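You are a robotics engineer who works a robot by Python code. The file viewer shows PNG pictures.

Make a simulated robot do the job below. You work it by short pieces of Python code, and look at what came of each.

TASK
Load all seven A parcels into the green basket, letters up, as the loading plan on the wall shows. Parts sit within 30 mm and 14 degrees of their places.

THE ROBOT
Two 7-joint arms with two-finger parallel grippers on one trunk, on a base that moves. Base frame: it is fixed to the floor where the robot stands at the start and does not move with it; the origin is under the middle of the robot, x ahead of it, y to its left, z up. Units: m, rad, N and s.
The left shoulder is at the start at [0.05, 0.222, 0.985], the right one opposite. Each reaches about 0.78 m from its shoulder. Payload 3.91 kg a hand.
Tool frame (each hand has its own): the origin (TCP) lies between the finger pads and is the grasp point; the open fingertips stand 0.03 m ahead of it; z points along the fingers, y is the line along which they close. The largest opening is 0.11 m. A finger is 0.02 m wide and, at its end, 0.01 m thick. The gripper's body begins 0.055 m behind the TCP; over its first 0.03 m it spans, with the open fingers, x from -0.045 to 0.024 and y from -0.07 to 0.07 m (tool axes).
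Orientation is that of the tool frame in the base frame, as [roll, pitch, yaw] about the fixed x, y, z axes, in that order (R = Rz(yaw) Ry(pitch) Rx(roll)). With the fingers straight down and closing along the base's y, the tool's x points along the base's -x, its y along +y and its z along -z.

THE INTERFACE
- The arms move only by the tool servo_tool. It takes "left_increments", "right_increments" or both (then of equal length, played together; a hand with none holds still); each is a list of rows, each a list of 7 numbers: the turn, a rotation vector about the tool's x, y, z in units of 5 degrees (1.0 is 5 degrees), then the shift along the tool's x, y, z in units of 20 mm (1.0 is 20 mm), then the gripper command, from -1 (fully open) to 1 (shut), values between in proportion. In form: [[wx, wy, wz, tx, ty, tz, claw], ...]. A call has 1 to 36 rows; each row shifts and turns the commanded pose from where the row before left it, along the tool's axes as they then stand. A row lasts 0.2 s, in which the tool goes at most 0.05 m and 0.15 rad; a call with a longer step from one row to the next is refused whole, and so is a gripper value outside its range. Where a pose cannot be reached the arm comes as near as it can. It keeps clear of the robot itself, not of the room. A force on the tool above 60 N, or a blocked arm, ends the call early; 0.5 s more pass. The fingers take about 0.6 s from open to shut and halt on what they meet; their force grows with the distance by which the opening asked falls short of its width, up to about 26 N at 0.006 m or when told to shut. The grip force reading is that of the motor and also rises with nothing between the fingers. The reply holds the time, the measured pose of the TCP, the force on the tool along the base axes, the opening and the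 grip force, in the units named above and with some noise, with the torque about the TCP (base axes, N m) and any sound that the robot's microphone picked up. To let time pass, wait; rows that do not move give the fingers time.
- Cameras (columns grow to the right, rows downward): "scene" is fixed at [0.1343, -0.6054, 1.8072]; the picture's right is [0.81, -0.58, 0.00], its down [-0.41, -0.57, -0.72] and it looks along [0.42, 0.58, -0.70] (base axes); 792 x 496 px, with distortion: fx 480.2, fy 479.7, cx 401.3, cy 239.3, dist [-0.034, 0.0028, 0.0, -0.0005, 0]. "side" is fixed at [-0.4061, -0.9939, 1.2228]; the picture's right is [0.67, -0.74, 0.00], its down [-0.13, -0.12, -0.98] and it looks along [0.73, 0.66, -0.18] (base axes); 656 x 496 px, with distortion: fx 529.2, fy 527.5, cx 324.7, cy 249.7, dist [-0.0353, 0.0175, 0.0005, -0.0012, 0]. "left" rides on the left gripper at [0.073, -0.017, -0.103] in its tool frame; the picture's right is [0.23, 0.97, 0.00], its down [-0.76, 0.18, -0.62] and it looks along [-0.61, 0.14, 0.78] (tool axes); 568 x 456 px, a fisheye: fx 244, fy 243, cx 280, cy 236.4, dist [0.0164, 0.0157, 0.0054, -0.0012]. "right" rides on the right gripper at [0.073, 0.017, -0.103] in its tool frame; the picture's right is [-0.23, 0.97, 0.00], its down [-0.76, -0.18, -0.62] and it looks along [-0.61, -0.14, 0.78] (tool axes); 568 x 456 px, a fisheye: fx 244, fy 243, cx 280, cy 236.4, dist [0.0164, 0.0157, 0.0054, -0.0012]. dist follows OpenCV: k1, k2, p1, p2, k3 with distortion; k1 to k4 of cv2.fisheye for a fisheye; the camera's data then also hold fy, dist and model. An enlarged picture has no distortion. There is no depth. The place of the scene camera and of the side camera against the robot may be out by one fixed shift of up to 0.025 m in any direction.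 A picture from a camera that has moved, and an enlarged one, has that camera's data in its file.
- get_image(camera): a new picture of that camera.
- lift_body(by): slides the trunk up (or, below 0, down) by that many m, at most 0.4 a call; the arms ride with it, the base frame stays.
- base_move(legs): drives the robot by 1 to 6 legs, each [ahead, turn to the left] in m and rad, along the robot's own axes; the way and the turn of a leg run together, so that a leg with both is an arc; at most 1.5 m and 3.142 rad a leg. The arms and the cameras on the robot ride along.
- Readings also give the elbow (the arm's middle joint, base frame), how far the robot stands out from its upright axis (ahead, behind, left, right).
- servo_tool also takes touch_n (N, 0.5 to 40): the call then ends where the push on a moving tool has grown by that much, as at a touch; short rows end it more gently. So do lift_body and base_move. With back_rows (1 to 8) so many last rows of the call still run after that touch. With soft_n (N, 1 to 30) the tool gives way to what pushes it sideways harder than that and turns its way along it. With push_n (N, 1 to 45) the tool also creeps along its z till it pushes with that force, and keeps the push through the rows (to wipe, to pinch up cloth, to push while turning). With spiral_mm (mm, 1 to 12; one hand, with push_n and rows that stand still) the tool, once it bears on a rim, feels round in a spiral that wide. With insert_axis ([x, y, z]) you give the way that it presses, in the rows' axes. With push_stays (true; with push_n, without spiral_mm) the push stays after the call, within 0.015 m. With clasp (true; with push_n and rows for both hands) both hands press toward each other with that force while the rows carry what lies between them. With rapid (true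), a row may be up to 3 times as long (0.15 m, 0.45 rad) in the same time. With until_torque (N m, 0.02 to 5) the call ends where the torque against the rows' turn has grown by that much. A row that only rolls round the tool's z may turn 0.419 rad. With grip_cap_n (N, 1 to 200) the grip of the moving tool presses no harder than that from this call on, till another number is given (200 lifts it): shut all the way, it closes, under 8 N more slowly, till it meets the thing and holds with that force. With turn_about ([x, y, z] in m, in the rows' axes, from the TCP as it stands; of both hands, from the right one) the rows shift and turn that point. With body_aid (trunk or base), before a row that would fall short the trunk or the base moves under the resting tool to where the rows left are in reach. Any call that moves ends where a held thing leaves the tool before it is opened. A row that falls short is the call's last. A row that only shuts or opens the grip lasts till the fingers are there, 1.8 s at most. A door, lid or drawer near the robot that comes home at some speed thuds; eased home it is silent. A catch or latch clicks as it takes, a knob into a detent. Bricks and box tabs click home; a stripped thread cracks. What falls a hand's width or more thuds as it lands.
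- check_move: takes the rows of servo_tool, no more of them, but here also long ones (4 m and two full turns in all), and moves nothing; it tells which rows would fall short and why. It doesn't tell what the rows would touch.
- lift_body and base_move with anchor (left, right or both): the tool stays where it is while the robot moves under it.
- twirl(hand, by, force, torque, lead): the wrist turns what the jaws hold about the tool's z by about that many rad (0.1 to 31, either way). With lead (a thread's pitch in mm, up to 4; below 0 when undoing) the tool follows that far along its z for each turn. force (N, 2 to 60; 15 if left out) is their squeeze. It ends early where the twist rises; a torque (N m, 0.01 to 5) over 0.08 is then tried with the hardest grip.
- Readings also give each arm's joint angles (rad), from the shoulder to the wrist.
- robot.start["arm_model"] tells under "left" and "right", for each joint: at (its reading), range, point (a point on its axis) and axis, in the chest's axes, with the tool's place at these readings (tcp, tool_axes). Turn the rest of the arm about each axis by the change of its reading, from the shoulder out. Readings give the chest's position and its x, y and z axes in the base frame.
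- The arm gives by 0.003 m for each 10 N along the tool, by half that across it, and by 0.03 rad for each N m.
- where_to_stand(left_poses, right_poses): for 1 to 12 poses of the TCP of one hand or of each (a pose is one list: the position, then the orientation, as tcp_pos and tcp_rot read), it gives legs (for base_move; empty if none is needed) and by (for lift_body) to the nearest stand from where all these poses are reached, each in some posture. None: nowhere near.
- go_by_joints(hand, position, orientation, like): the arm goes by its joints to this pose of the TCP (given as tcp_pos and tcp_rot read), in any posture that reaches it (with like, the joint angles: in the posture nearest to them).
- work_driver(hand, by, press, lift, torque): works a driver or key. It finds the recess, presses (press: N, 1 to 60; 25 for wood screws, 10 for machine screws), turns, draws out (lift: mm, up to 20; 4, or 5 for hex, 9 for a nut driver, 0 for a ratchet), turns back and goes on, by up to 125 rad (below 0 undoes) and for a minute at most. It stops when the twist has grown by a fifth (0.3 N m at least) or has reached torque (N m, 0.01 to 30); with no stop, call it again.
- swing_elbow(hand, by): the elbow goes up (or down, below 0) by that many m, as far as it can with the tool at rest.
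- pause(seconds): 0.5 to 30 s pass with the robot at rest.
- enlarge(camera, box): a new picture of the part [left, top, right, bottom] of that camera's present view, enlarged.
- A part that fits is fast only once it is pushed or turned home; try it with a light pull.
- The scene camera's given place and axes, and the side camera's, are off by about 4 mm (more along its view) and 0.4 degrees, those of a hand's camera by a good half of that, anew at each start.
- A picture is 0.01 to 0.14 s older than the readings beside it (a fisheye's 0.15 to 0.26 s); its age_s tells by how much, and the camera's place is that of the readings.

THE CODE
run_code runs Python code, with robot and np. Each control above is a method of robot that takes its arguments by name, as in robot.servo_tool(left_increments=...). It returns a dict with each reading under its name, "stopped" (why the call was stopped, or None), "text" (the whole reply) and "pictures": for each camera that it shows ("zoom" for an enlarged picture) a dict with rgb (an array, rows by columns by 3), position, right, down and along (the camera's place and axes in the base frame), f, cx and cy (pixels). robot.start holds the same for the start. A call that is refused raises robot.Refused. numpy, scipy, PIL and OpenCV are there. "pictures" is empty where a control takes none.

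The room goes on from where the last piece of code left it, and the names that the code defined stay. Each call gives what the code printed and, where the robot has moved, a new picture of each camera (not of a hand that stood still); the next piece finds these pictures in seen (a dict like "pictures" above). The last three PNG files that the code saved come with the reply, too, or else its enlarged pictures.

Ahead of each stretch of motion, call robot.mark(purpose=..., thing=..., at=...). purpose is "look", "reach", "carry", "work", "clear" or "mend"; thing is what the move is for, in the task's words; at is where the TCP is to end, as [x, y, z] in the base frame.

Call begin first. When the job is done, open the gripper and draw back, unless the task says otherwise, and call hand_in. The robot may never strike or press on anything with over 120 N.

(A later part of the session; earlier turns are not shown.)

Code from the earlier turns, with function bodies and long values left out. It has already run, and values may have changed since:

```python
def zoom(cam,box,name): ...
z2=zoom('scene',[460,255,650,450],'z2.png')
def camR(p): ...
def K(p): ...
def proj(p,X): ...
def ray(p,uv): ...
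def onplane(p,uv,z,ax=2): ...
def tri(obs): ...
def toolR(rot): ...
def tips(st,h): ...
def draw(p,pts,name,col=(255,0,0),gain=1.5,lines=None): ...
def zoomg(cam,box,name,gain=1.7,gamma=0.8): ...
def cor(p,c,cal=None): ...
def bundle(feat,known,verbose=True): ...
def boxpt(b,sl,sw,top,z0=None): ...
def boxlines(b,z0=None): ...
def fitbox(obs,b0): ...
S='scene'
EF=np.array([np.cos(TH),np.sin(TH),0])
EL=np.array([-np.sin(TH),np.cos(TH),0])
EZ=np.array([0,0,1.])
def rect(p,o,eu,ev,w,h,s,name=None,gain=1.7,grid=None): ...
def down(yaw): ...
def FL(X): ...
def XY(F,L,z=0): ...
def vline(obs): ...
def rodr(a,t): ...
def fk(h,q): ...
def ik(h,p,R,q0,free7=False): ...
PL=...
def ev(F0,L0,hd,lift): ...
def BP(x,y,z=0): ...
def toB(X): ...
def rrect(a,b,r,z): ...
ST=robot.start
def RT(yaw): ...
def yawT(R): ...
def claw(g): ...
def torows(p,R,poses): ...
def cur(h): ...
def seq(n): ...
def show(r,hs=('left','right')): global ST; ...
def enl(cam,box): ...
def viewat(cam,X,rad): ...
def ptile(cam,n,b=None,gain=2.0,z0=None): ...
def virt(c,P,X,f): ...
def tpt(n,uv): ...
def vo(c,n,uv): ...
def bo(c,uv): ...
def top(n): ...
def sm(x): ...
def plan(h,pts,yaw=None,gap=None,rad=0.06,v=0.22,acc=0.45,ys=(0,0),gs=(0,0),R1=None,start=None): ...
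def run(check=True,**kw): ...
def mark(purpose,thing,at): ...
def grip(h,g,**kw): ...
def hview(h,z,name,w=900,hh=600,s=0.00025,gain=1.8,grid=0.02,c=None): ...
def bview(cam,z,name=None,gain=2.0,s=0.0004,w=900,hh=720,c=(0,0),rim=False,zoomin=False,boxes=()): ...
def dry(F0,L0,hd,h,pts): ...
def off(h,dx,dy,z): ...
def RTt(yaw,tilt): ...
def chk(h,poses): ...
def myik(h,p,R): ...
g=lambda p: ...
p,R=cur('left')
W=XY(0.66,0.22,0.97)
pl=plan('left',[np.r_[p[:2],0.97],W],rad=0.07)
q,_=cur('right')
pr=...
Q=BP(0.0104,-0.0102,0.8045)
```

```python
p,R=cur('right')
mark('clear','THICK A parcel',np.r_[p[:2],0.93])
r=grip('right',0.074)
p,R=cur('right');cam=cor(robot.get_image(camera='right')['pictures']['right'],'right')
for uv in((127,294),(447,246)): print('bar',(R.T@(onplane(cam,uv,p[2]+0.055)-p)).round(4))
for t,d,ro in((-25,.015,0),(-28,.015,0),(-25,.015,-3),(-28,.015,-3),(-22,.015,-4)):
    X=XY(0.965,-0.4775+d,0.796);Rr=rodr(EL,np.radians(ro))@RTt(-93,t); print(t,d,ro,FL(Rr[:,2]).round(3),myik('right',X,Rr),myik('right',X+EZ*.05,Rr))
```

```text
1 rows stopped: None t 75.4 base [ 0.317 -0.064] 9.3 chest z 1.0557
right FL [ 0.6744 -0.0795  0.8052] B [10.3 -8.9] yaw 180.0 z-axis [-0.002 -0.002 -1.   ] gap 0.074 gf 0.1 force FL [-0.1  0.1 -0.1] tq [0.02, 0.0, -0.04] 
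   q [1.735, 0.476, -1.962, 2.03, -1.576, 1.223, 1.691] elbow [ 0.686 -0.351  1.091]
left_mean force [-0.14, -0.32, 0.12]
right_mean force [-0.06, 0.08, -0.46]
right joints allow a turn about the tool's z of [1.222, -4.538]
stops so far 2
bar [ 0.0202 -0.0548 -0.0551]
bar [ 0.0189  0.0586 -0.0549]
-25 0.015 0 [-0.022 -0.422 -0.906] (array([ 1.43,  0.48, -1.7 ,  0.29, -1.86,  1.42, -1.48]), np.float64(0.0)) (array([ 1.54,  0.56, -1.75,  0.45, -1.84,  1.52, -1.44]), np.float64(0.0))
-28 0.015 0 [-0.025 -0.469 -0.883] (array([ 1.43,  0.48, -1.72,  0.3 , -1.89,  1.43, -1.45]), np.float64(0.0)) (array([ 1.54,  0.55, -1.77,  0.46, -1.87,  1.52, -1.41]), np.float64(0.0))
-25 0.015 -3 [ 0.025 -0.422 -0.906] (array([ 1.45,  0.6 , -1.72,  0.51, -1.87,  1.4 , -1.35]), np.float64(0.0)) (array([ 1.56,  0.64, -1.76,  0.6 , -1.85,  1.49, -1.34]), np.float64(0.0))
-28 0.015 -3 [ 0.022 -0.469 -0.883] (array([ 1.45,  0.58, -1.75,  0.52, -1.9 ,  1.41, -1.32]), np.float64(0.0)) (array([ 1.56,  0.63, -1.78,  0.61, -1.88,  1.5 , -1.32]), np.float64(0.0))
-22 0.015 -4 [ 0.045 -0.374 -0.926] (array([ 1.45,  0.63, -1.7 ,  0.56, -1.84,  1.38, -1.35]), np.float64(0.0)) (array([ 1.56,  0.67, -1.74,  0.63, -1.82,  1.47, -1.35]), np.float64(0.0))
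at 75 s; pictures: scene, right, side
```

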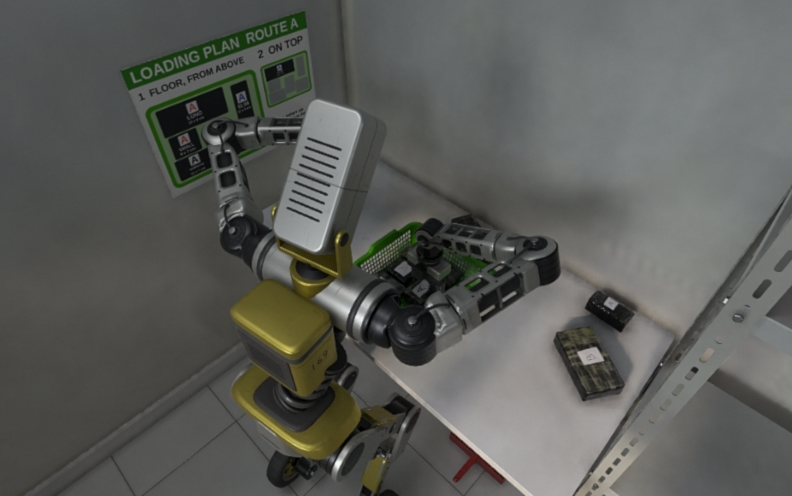

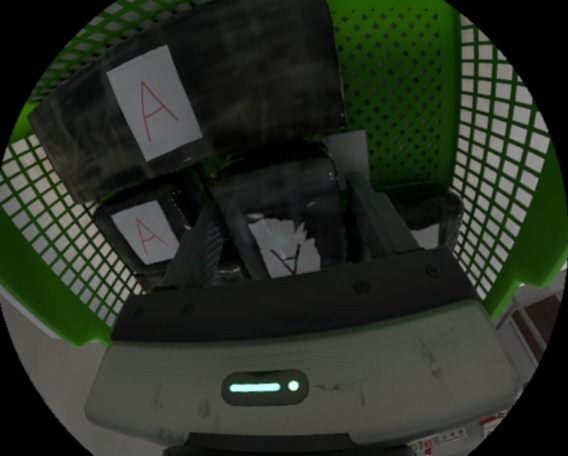

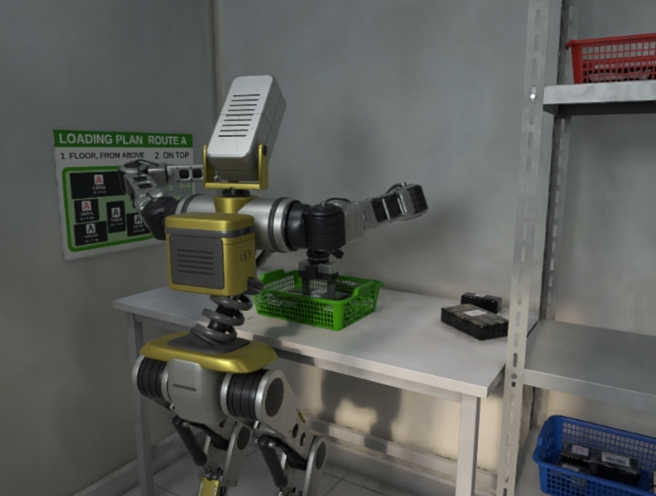

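```python
print('B corners',[FL(onplane(cor(z2,S),uv,0.79)).round(3) for uv in((487,181),(396,196),(571,332),(474,353))])
def RS(yaw,t=-22,ro=3): return RT(yaw)@rodr([1,0,0],np.radians(-ro))@rodr([0,1,0],np.radians(t))
print(FL(RS(-93)[:,2]).round(3))
assert FL(RS(-93)[:,2])[0]>0
G=XY(0.9655,-0.4635,0.796)
mark('reach','SLIM A parcel',G)
ps=plan('right',[np.r_[p[:2],0.925],np.r_[G[:2],0.925],np.r_[G[:2],0.85]],R1=RS(-93),gap=0.074,rad=[0.07,0.07],ys=(0.06,0.04))
r=run(right=ps)
hview('right',0.789,'a.png');
```

```text
B corners [array([ 0.873, -0.473,  0.79 ]), array([ 0.792, -0.416,  0.79 ]), array([ 0.773, -0.61 ,  0.79 ]), array([ 0.692, -0.556,  0.79 ])]
[ 0.029 -0.377 -0.926]
19 rows stopped: None t 79.6 base [ 0.317 -0.064] 9.3 chest z 1.0558
right FL [ 0.9651 -0.4641  0.8456] B [394.9 281.8] yaw -94.2 z-axis [ 0.028 -0.37  -0.929] gap 0.074 gf 0.2 force FL [ 1.2 -0.3 -0.2] tq [-0.04, 0.0, 0.02] 
   q [1.62, 0.642, -1.939, 0.592, -1.648, 1.431, -1.368] elbow [ 0.671 -0.397  1.061]
right joints allow a turn about the tool's z of [4.363, -1.571]
stops so far 2
at 80 s; pictures: scene, right, side, a.png
```

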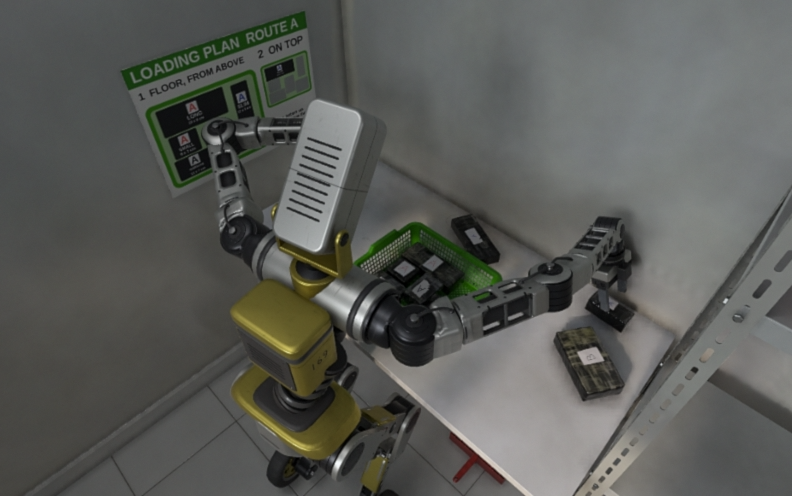

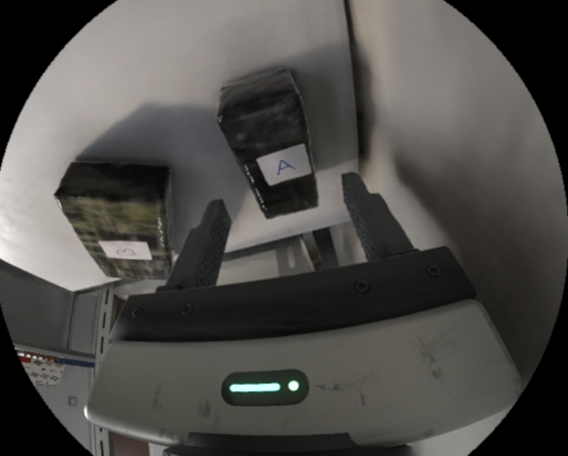

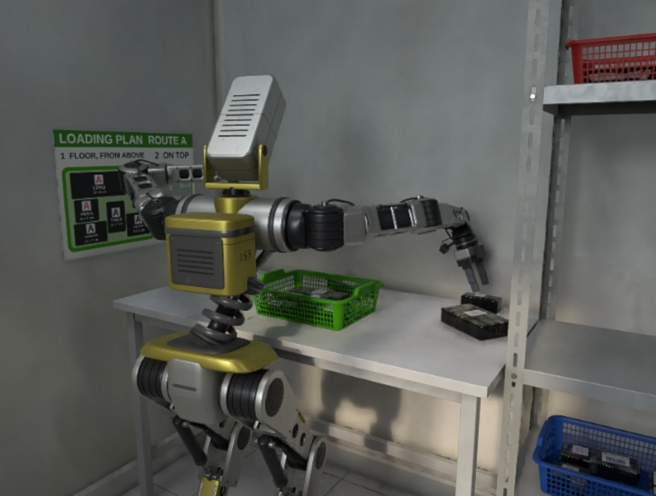

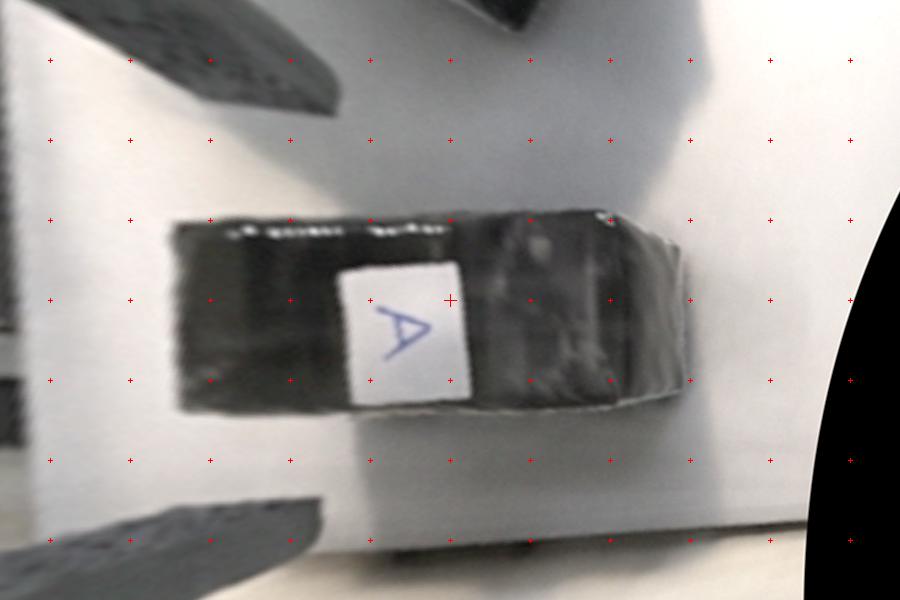

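```python
G=off('right',0.0,0.002,0.796)
mark('reach','SLIM A parcel',G)
r=run(right=plan('right',[G],R1=RS(-93),v=0.1))
hview('right',0.789,'a.png');
```

```text
4 rows stopped: None t 80.8 base [ 0.317 -0.064] 9.3 chest z 1.0558
right FL [ 0.9676 -0.4642  0.7956] B [395.  284.3] yaw -94.5 z-axis [ 0.035 -0.375 -0.926] gap 0.074 gf 0.1 force FL [-0.1  0.1 -0.3] tq [0.0, 0.0, 0.02] 
   q [1.504, 0.59, -1.927, 0.487, -1.641, 1.337, -1.379] elbow [ 0.677 -0.384  1.032]
right joints allow a turn about the tool's z of [4.363, -1.571]
stops so far 2
at 81 s; pictures: scene, right, side, a.png
```

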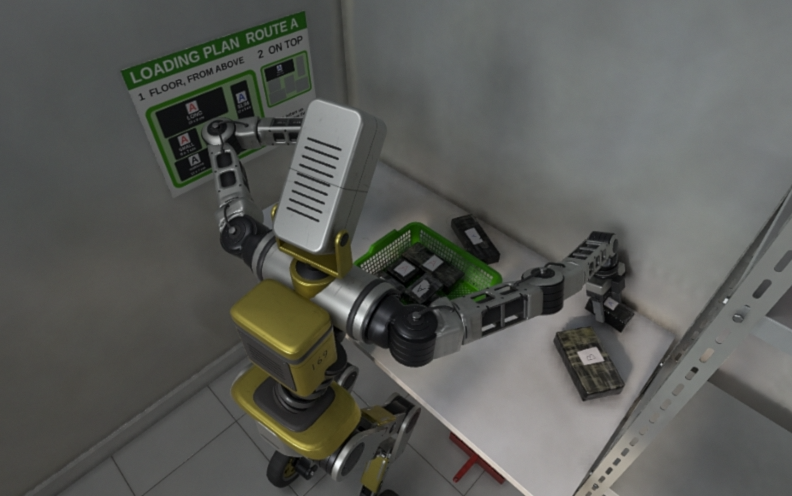

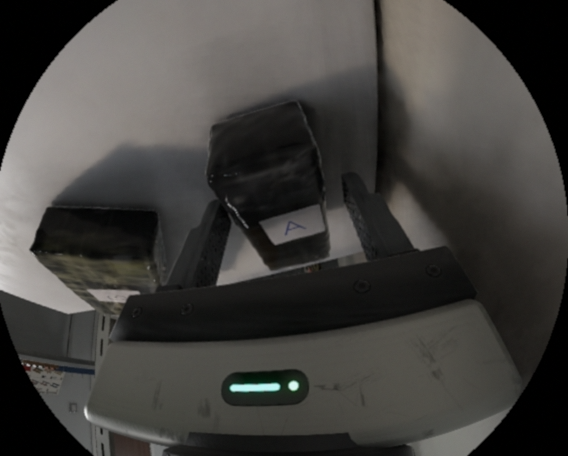

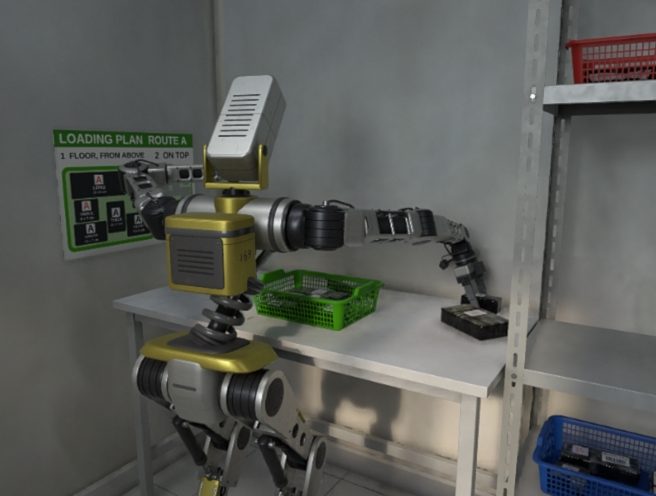

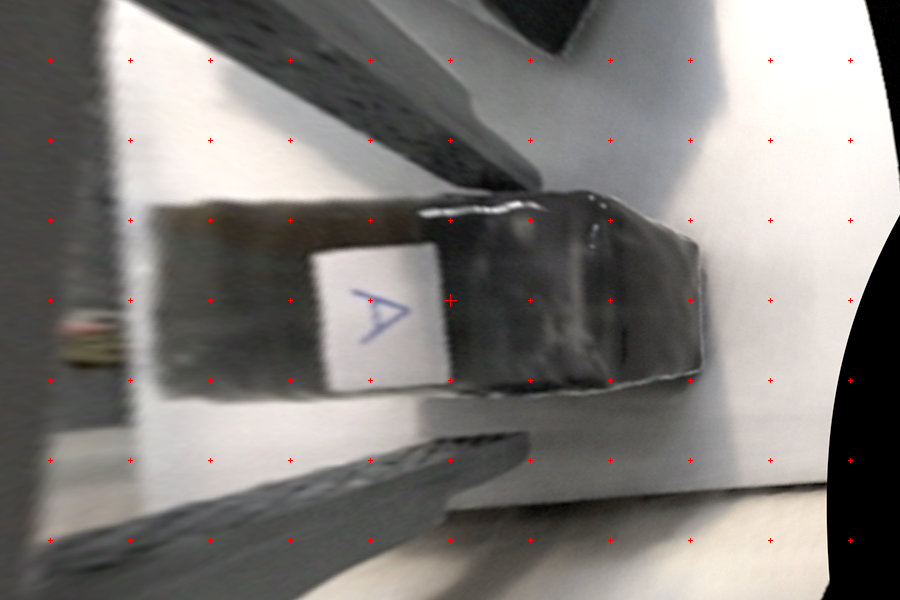

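```python
r=grip('right',0.0)
hview('right',cur('right')[0][2]-0.005,'a.png')
assert 0.046<ST['right_finger_gap']<0.058
p,_=cur('right'); Q=BP(0.100,0.028,0.799)
mark('carry','SLIM A parcel',Q)
ps=plan('right',[np.r_[p[:2],0.935]-EF*0.015+EL*0.01,np.r_[Q[:2],0.935],np.r_[Q[:2],0.862]],R1=RS(0,-22,0),rad=[0.1,0.05],ys=(0.05,0.04))
r=run(right=ps)
bview('right',0.79,'b.png',s=0.00035,c=(0.05,0.01));hview('right',cur('right')[0][2]-0.005,'c.png');
```

```text
1 rows stopped: None t 81.8 base [ 0.317 -0.064] 9.3 chest z 1.0558
right FL [ 0.9678 -0.4638  0.7959] B [394.6 284.5] yaw -94.1 z-axis [ 0.031 -0.379 -0.925] gap 0.0526 gf 25.3 force FL [ 0.1  0.2 -1.3] tq [-0.02, 0.03, 0.03] 
   q [1.503, 0.581, -1.929, 0.473, -1.641, 1.34, -1.389] elbow [ 0.677 -0.383  1.034]
left_mean force [0.1, 0.02, -0.08]
right_mean force [-0.11, -0.04, 0.14]
right joints allow a turn about the tool's z of [4.363, -1.571]
stops so far 2
19 rows stopped: None t 85.9 base [ 0.317 -0.064] 9.3 chest z 1.0563
right FL [ 0.7116 -0.1694  0.8662] B [100.2  28.3] yaw -0.4 z-axis [ 0.375  0.004 -0.927] gap 0.0526 gf 25.7 force FL [-0.1 -1.  -0.9] tq [-0.02, 0.04, 0.01] 
   q [1.871, 0.841, -1.955, 2.349, -1.929, 1.358, -1.415] elbow [ 0.637 -0.45   1.11 ]
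right joints allow a turn about the tool's z of [4.538, -1.745]
stops so far 2
at 86 s; pictures: scene, right, side, a.png, b.png, c.png
```

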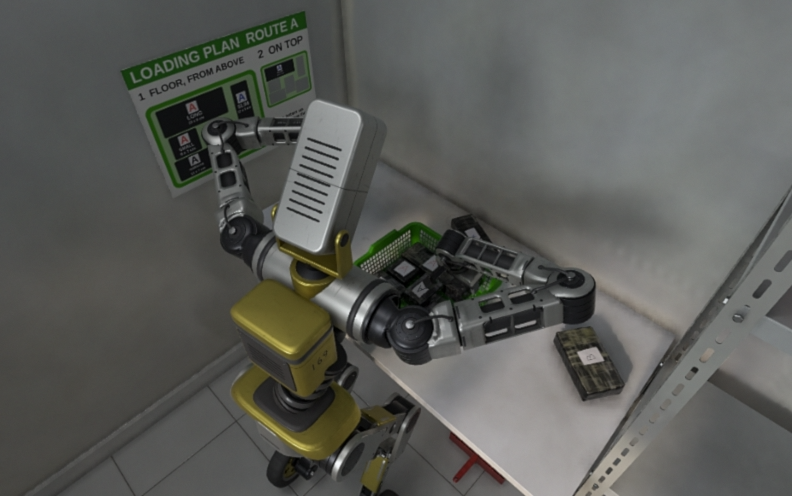

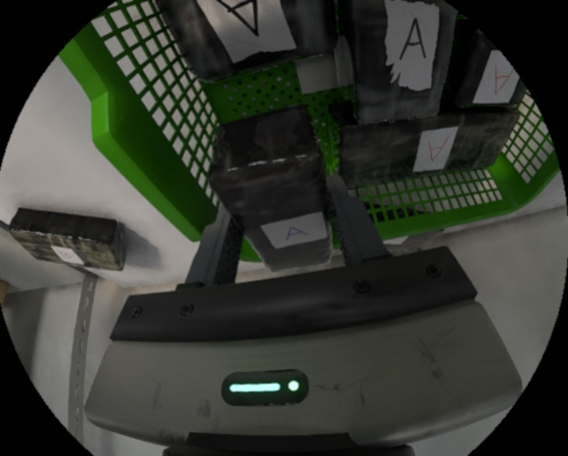

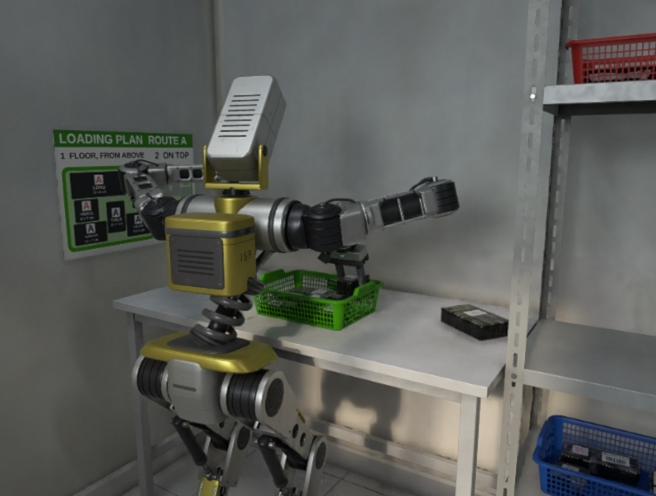

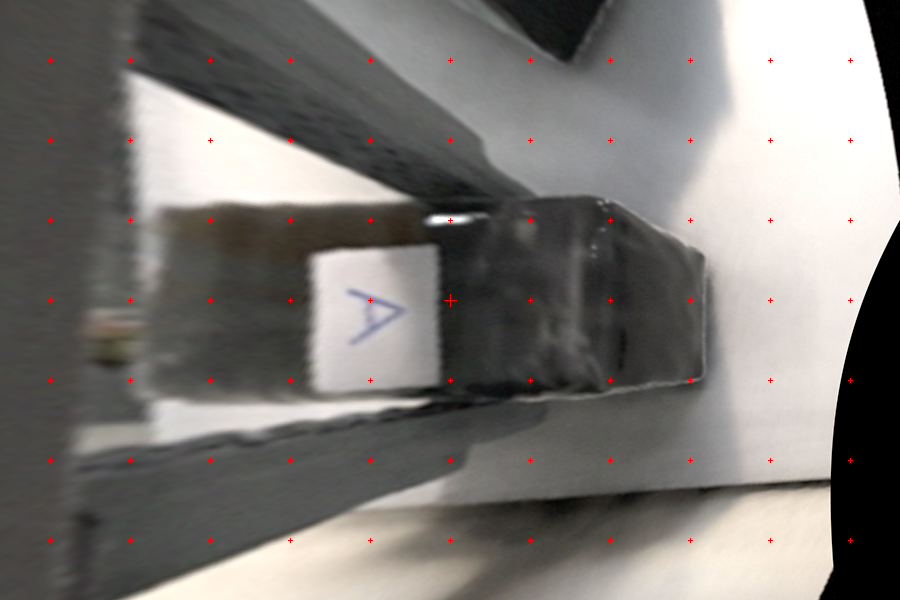

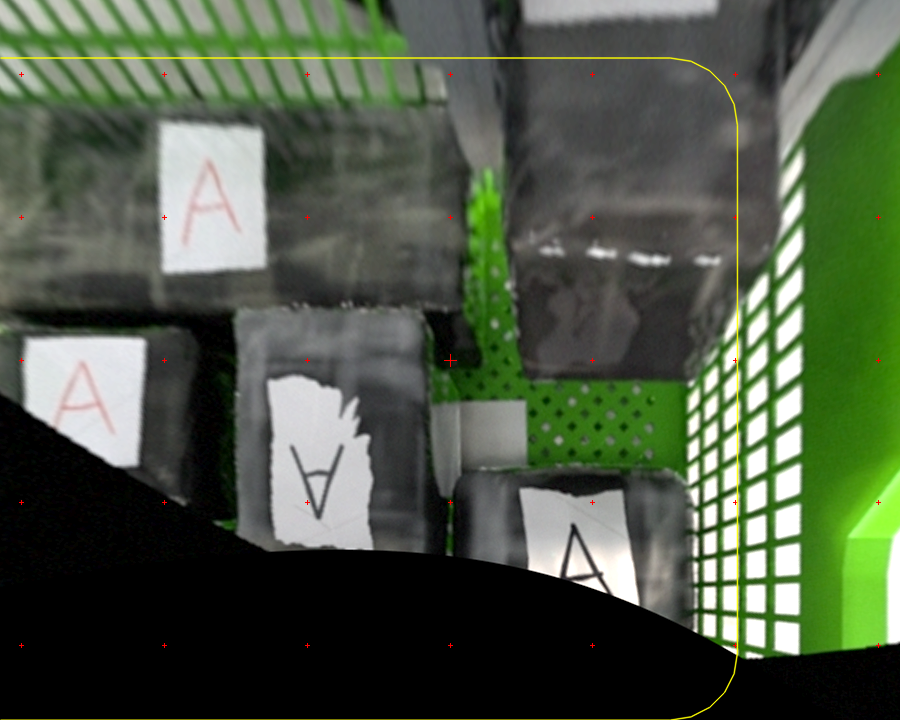

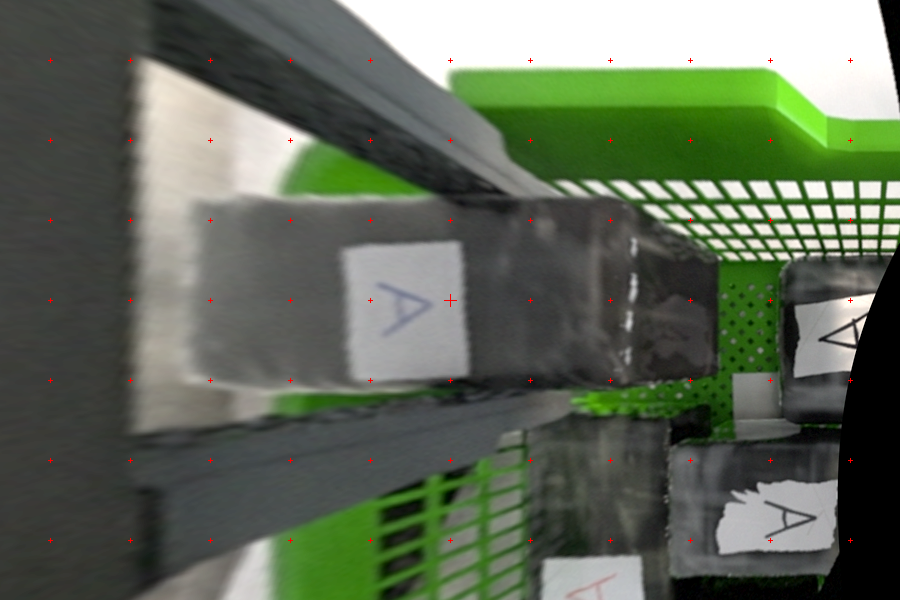

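```python
Q=BP(0.0985,0.0255,0.8002)
mark('carry','SLIM A parcel',Q)
Rp=RS(0,-22,-3); print(FL(Rp[:,2])); assert FL(Rp[:,2])[1]<0
r=run(right=plan('right',[Q],R1=Rp,v=0.08,acc=0.25,ys=(0,0.02)))
bview('left',0.79,'b.png',s=0.00035,zoomin=True);zoomg('side',[280,230,395,335],'a.png');
```

```text
[ 0.37460659 -0.04852505 -0.92591318]
7 rows stopped: None t 87.5 base [ 0.317 -0.064] 9.3 chest z 1.0561
right FL [ 0.7086 -0.1676  0.7997] B [98.4 25.3] yaw 1.4 z-axis [ 0.381 -0.049 -0.923] gap 0.0526 gf 26.2 force FL [-0.8  0.8  2.8] tq [0.13, 0.12, -0.04] 
   q [1.73, 0.742, -2.075, 2.295, -2.142, 1.328, -1.312] elbow [ 0.658 -0.426  1.084]
right joints allow a turn about the tool's z of [4.887, -1.92]
stops so far 2
at 88 s; pictures: scene, right, side, b.png, a.png
```

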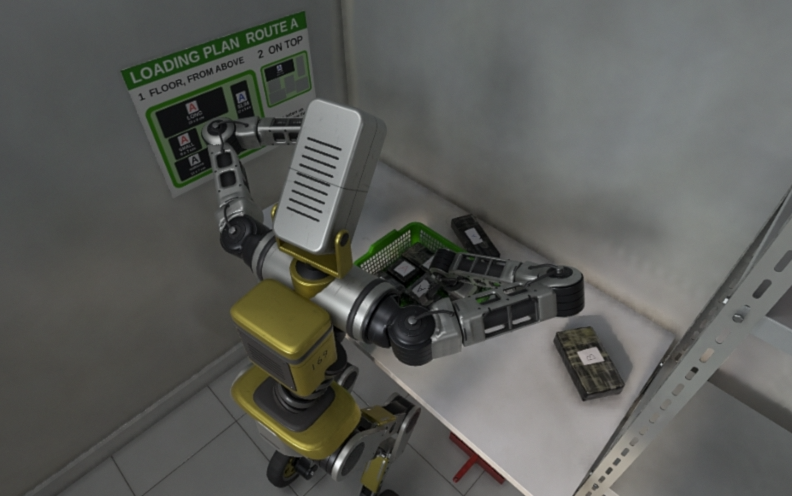

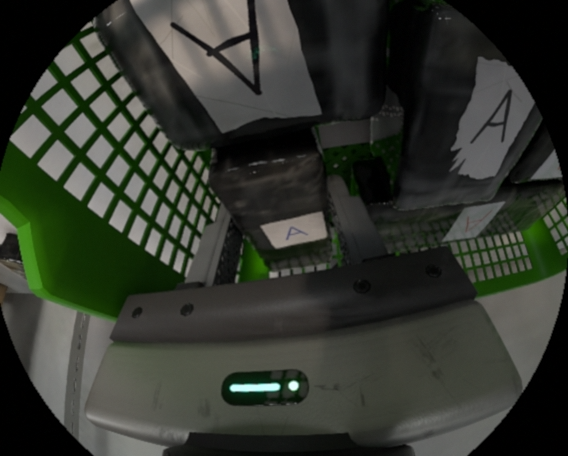

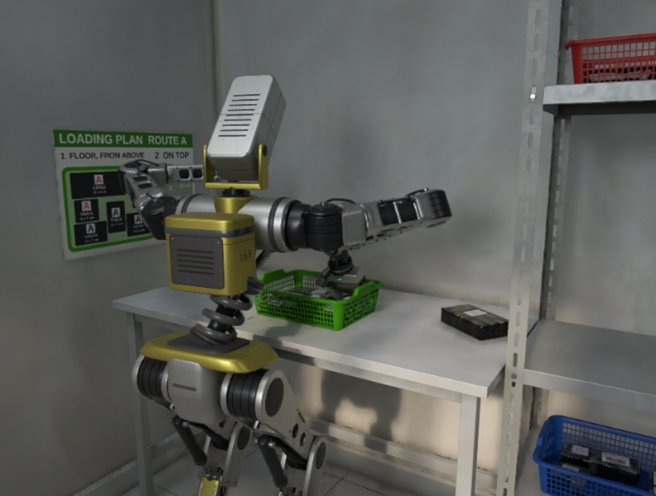

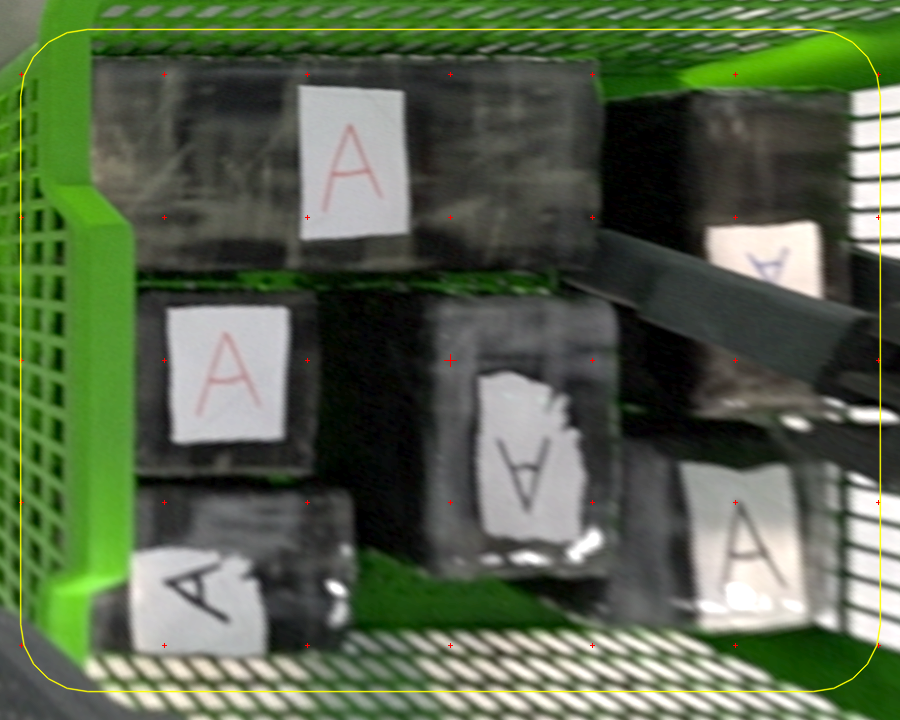

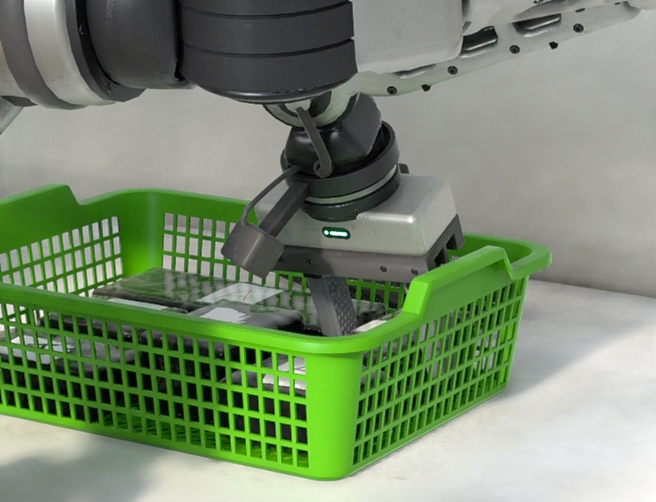

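```python
p,R=cur('right')
mark('clear','SLIM A parcel',np.r_[p[:2],0.92])
r=grip('right',0.059)
G=XY(0.932,-0.0445,0.794)
mark('reach','FLAT A parcel',G)
ps=plan('right',[np.r_[p[:2],0.92],np.r_[G[:2],0.92],np.r_[G[:2],0.85]],R1=RTt(-115.9,6),gap=0.098,rad=[0.065,0.06],ys=(0.06,0.01),gs=(0.1,0.03))
r=run(right=ps)
hview('right',0.7834,'a.png',s=0.0003);bview('left',0.79,'b.png',s=0.00035,zoomin=True);
```

```text
1 rows stopped: None t 89.0 base [ 0.317 -0.064] 9.3 chest z 1.056
right FL [ 0.7085 -0.168   0.7997] B [98.8 25.2] yaw 1.4 z-axis [ 0.379 -0.047 -0.924] gap 0.059 gf 0.1 force FL [-0.2 -0.6  0.3] tq [-0.03, -0.02, 0.02] 
   q [1.728, 0.744, -2.075, 2.297, -2.142, 1.328, -1.312] elbow [ 0.655 -0.426  1.084]
left_mean force [0.17, 0.33, 0.16]
right_mean force [0.02, -0.12, -0.14]
right joints allow a turn about the tool's z of [4.887, -1.92]
stops so far 2
21 rows stopped: None t 93.6 base [ 0.317 -0.064] 9.3 chest z 1.0558
right FL [ 0.9308 -0.0452  0.8482] B [-24.  247.5] yaw -116.1 z-axis [ 0.042  0.091 -0.995] gap 0.0968 gf 0.2 force FL [ 0.2 -1.5  0.5] tq [-0.02, 0.02, 0.02] 
   q [1.588, 0.093, -1.733, 0.66, -1.393, 1.396, -0.398] elbow [ 0.692 -0.238  1.057]
right joints allow a turn about the tool's z of [3.491, -2.618]
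stops so far 2
at 94 s; pictures: scene, right, side, a.png, b.png
```

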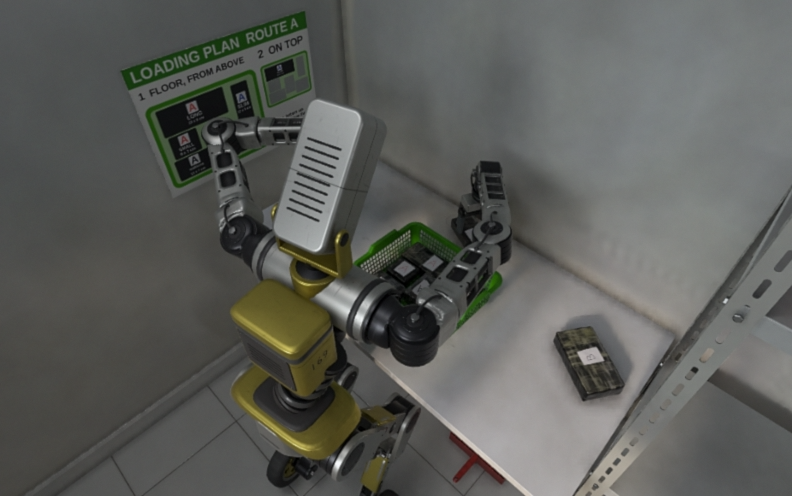

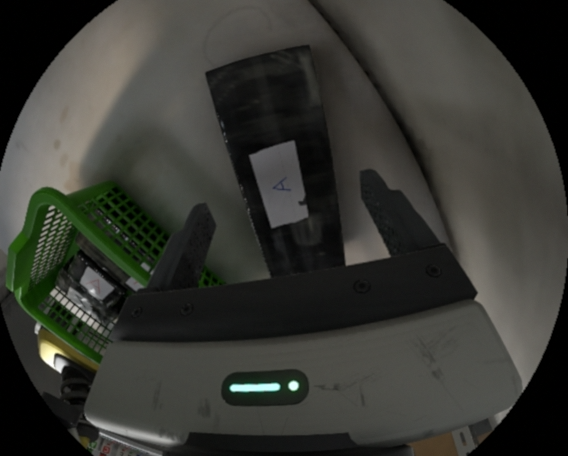

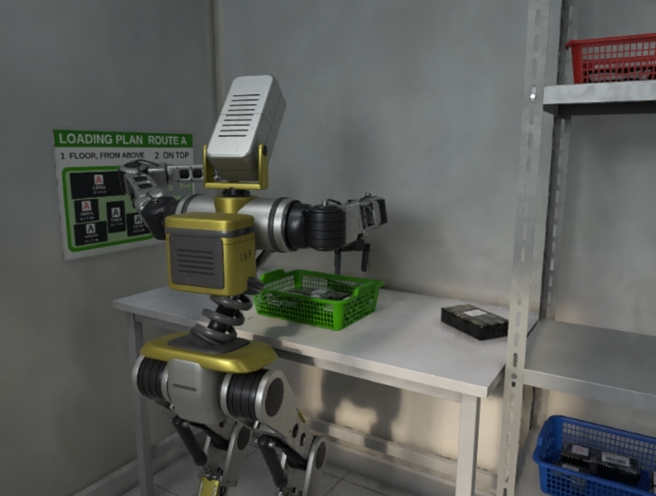

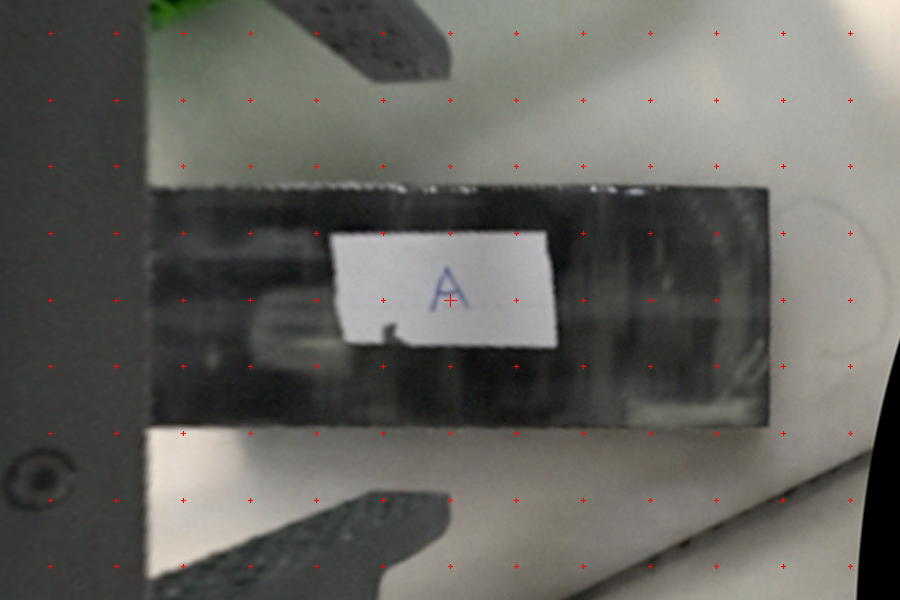

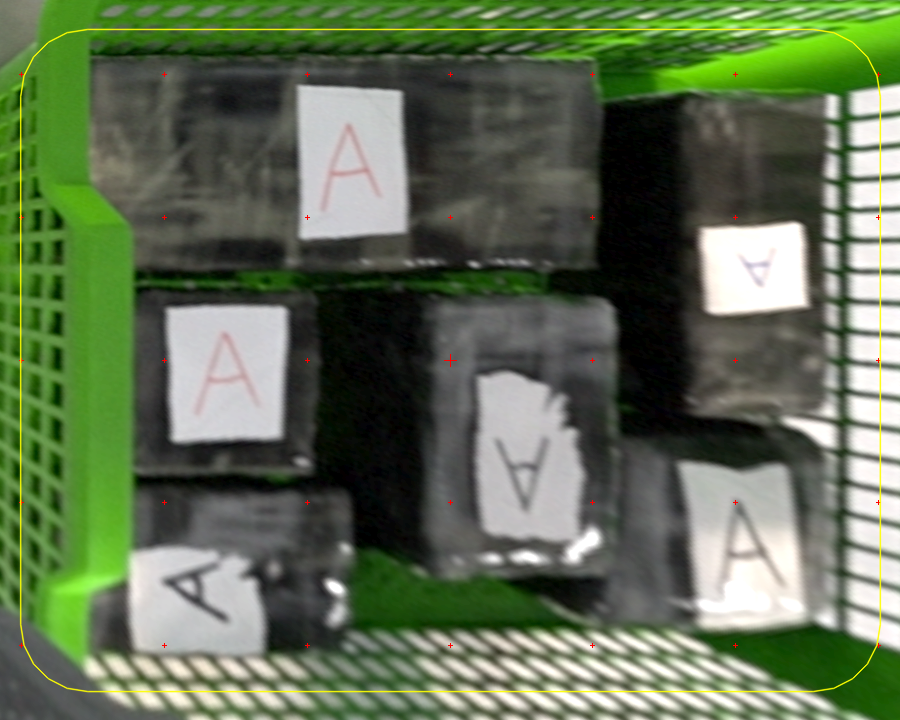

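```python
G=off('right',-0.002,0.0015,0.793)
mark('reach','FLAT A parcel',G)
r=run(right=plan('right',[G],R1=RTt(-116,6),v=0.12))
r=grip('right',0.0)
assert 0.068<ST['right_finger_gap']<0.079
p,_=cur('right'); Q=BP(-0.037,0.064,p[2]+0.0445)
mark('carry','FLAT A parcel',Q)
ps=plan('right',[np.r_[p[:2],0.925],np.r_[Q[:2],0.925],Q+EZ*0.018],R1=RTt(-90,6),rad=[0.06,0.04],ys=(0.06,0.06),v=0.18)
r=run(right=ps)
bview('right',0.835,'a.png',rim=True);zoomg('side',[250,230,395,335],'b.png');
```

```text
5 rows stopped: None t 95.1 base [ 0.317 -0.064] 9.3 chest z 1.0558
right FL [ 0.9326 -0.0487  0.7939] B [-20.5 249.3] yaw -115.9 z-axis [ 0.047  0.096 -0.994] gap 0.0968 gf 0.1 force FL [ 0.4 -0.6  0.7] tq [0.01, -0.01, 0.01] 
   q [1.492, 0.082, -1.751, 0.62, -1.421, 1.302, -0.428] elbow [ 0.692 -0.233  1.032]
right joints allow a turn about the tool's z of [3.491, -2.443]
stops so far 2
1 rows stopped: None t 96.0 base [ 0.317 -0.064] 9.3 chest z 1.0558
right FL [ 0.9328 -0.0488  0.7941] B [-20.4 249.5] yaw -115.9 z-axis [ 0.047  0.096 -0.994] gap 0.0741 gf 25.6 force FL [ 1.  -0.3  0. ] tq [0.0, 0.04, 0.0] 
   q [1.492, 0.082, -1.751, 0.62, -1.421, 1.302, -0.428] elbow [ 0.692 -0.233  1.032]
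left_mean force [0.18, -0.2, -0.35]
right_mean force [0.24, 0.06, 0.15]
right joints allow a turn about the tool's z of [3.491, -2.443]
stops so far 2
13 rows stopped: None t 98.9 base [ 0.317 -0.064] 9.3 chest z 1.0573
right FL [ 0.7457 -0.0309  0.8554] B [-38.3  62.4] yaw -89.8 z-axis [-0.004  0.1   -0.995] gap 0.0741 gf 26.6 force FL [-0.5 -0.7 -2.2] tq [0.0, 0.0, 0.02] 
   q [1.707, 0.401, -1.782, 1.705, -1.45, 1.299, -0.131] elbow [ 0.692 -0.329  1.092]
right joints allow a turn about the tool's z of [3.142, -2.793]
stops so far 2
at 99 s; pictures: scene, right, side, a.png, b.png
```

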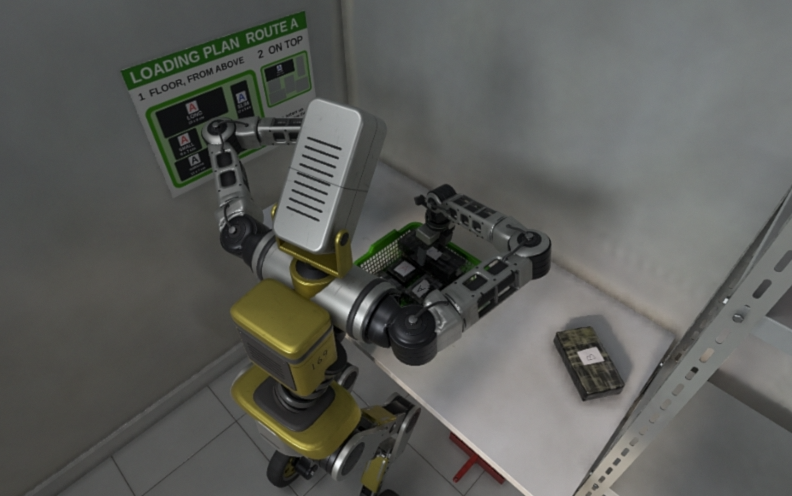

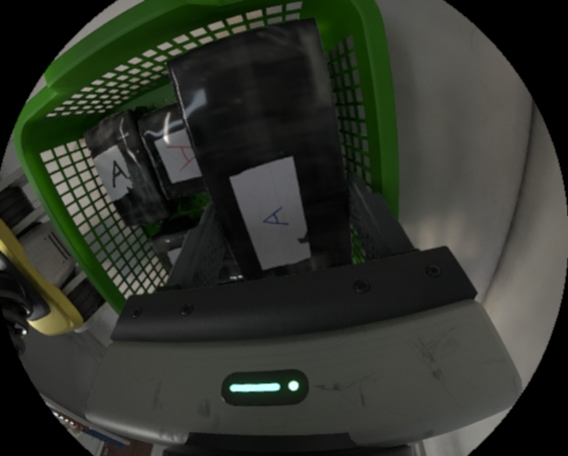

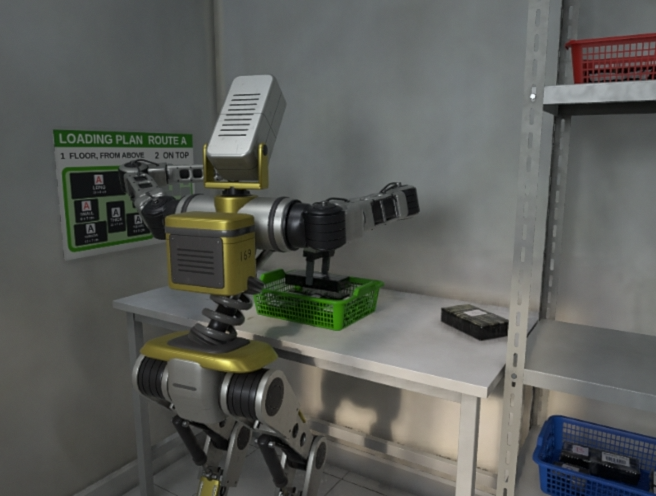

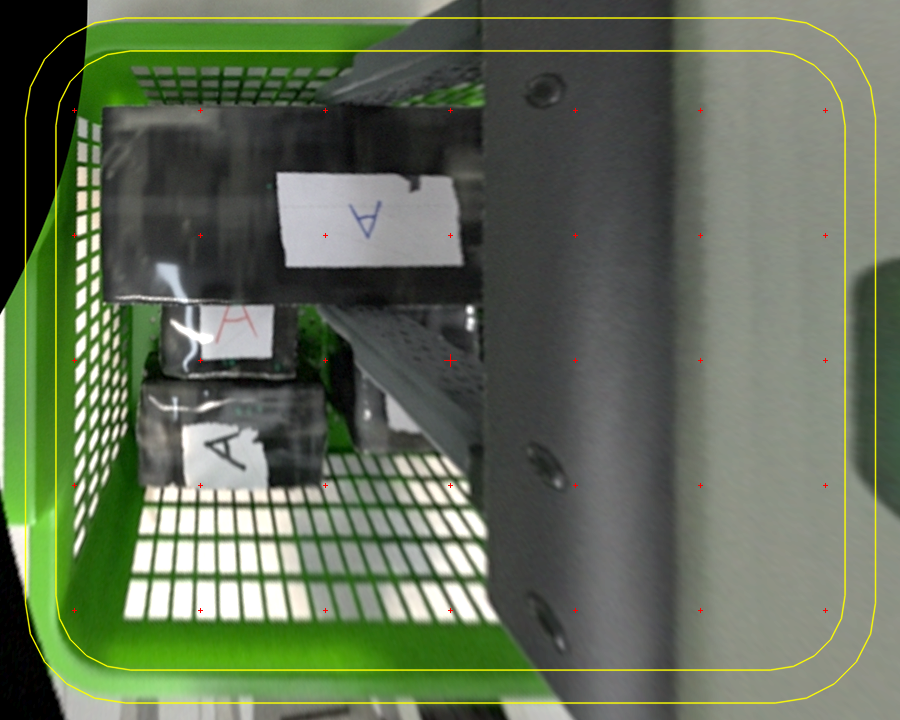

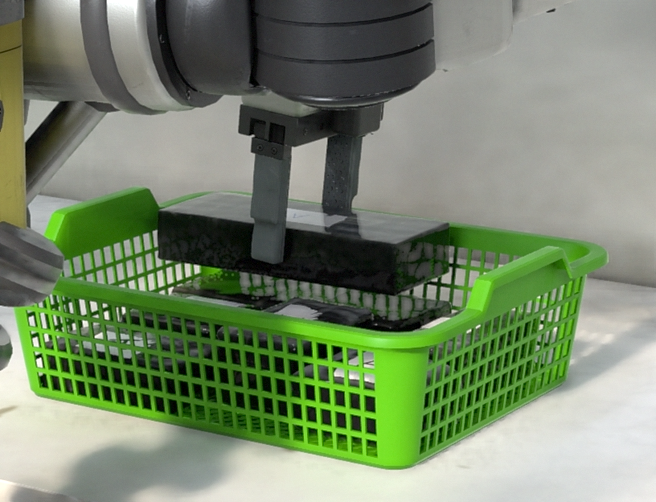

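```python
Q=BP(-0.038,0.065,0.837)
mark('carry','FLAT A parcel',Q)
r=run(right=plan('right',[Q+EZ*0.013,Q],R1=RTt(-90,6),v=0.03,acc=0.2,rad=0.004),touch_n=5)
zoomg('side',[250,230,395,335],'b.png');
```

```text
5 rows stopped: None t 100.3 base [ 0.317 -0.064] 9.3 chest z 1.0573
right FL [ 0.7493 -0.0311  0.836 ] B [-38.1  66. ] yaw -90.3 z-axis [ 0.003  0.108 -0.994] gap 0.0741 gf 25.9 force FL [ 0.7 -0.  -1.2] tq [0.02, 0.02, -0.02] 
   q [1.674, 0.403, -1.801, 1.7, -1.489, 1.264, -0.126] elbow [ 0.692 -0.329  1.081]
right joints allow a turn about the tool's z of [3.142, -2.793]
stops so far 2
at 100 s; pictures: scene, right, side, b.png
```

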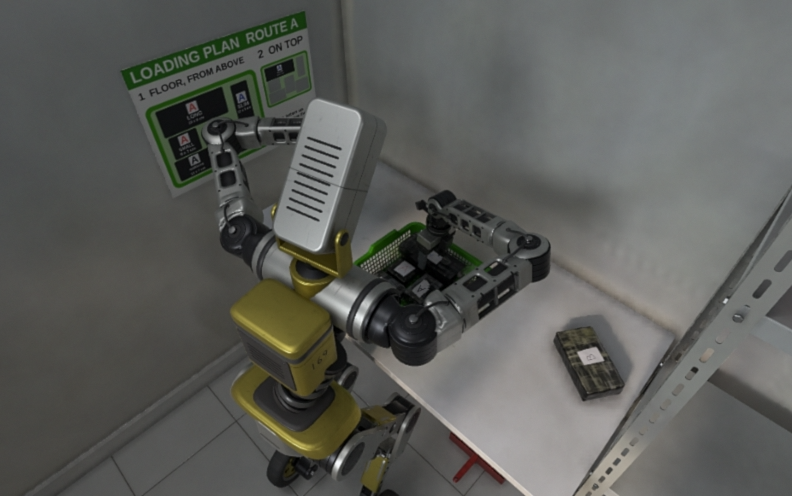

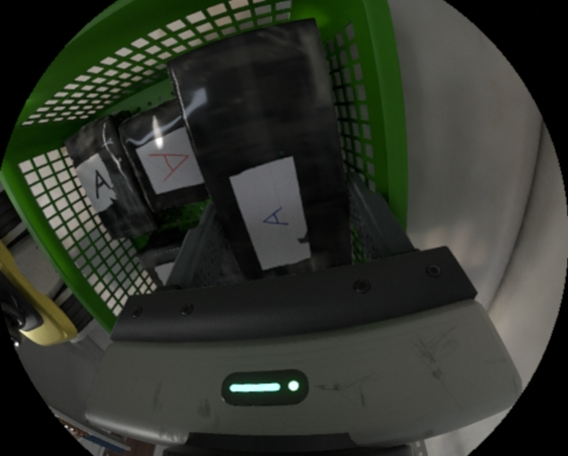

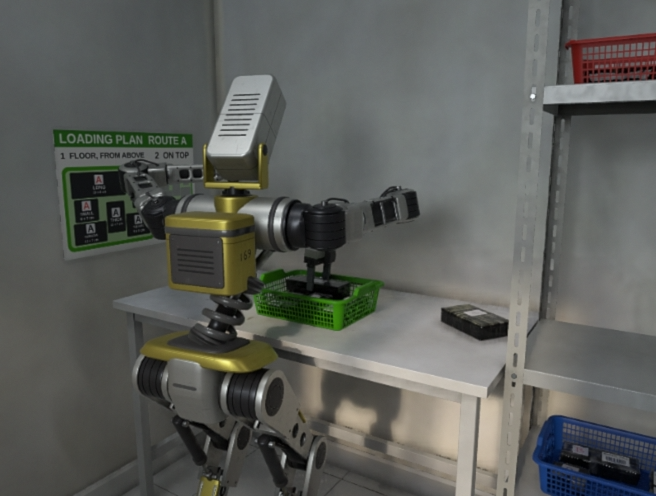

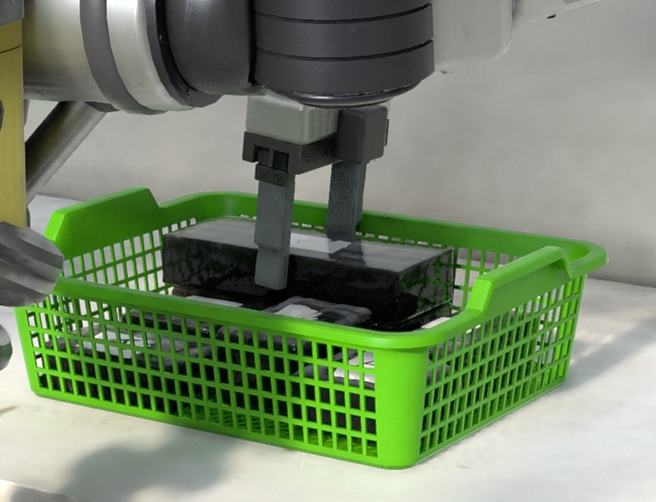

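```python
p,R=cur('right'); q=p-EZ*0.0012-EF*0.0005
r=run(False,right=[(q,R,0.0)])
W=XY(0.69,-0.06,1.02)
mark('clear','FLAT A parcel',W)
r=grip('right',0.080)
p,R=cur('right')
r=run(right=plan('right',[p+EZ*0.09,W],yaw=-90,rad=0.05,ys=(0.05,0)))
fin=bview('right',0.793,'a.png',s=0.0004,zoomin=True,boxes=[(PL[n][0]+1,PL[n][1]-1,*d) for n,d in dict(SLIM=(52,116),SMALL=(81,68),THICK=(67,99),SQUARE=(94,76),MID=(111,66)).items()])
bview('right',0.826,'b.png',s=0.0004,zoomin=True,boxes=[(-39,67,193,74)])
zoomg('side',[245,250,520,350],'c.png');
```

```text
1 rows stopped: None t 100.7 base [ 0.317 -0.064] 9.3 chest z 1.0573
right FL [ 0.7486 -0.0318  0.8366] B [-37.4  65.3] yaw -90.2 z-axis [ 0.003  0.108 -0.994] gap 0.0741 gf 26.2 force FL [ 0.5 -0.4 -1.5] tq [-0.07, 0.01, 0.02] 
   q [1.672, 0.403, -1.801, 1.7, -1.491, 1.262, -0.126] elbow [ 0.693 -0.331  1.081]
right joints allow a turn about the tool's z of [3.142, -2.793]
stops so far 2
1 rows stopped: None t 101.5 base [ 0.317 -0.064] 9.3 chest z 1.0573
right FL [ 0.7486 -0.0317  0.8366] B [-37.5  65.3] yaw -90.2 z-axis [ 0.002  0.107 -0.994] gap 0.0801 gf 0.2 force FL [-0.7 -0.5  0.2] tq [-0.03, -0.01, 0.04] 
   q [1.672, 0.401, -1.801, 1.698, -1.491, 1.264, -0.127] elbow [ 0.694 -0.331  1.082]
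left_mean force [-0.15, -0.05, -0.04]
right_mean force [-0.1, -0.17, -0.37]
right joints allow a turn about the tool's z of [3.142, -2.793]
stops so far 2
8 rows stopped: None t 103.6 base [ 0.317 -0.064] 9.3 chest z 1.0564
right FL [ 0.6899 -0.0596  1.0174] B [-9.6  6.6] yaw -90.2 z-axis [ 0. -0. -1.] gap 0.0801 gf 0.0 force FL [-0.6  0.8  0.6] tq [0.03, 0.0, 0.02] 
   q [2.026, 0.445, -1.59, 1.812, -1.129, 1.642, -0.024] elbow [ 0.663 -0.346  1.177]
right joints allow a turn about the tool's z of [3.665, -2.967]
stops so far 2
at 104 s; pictures: scene, right, side, a.png, b.png, c.png
```

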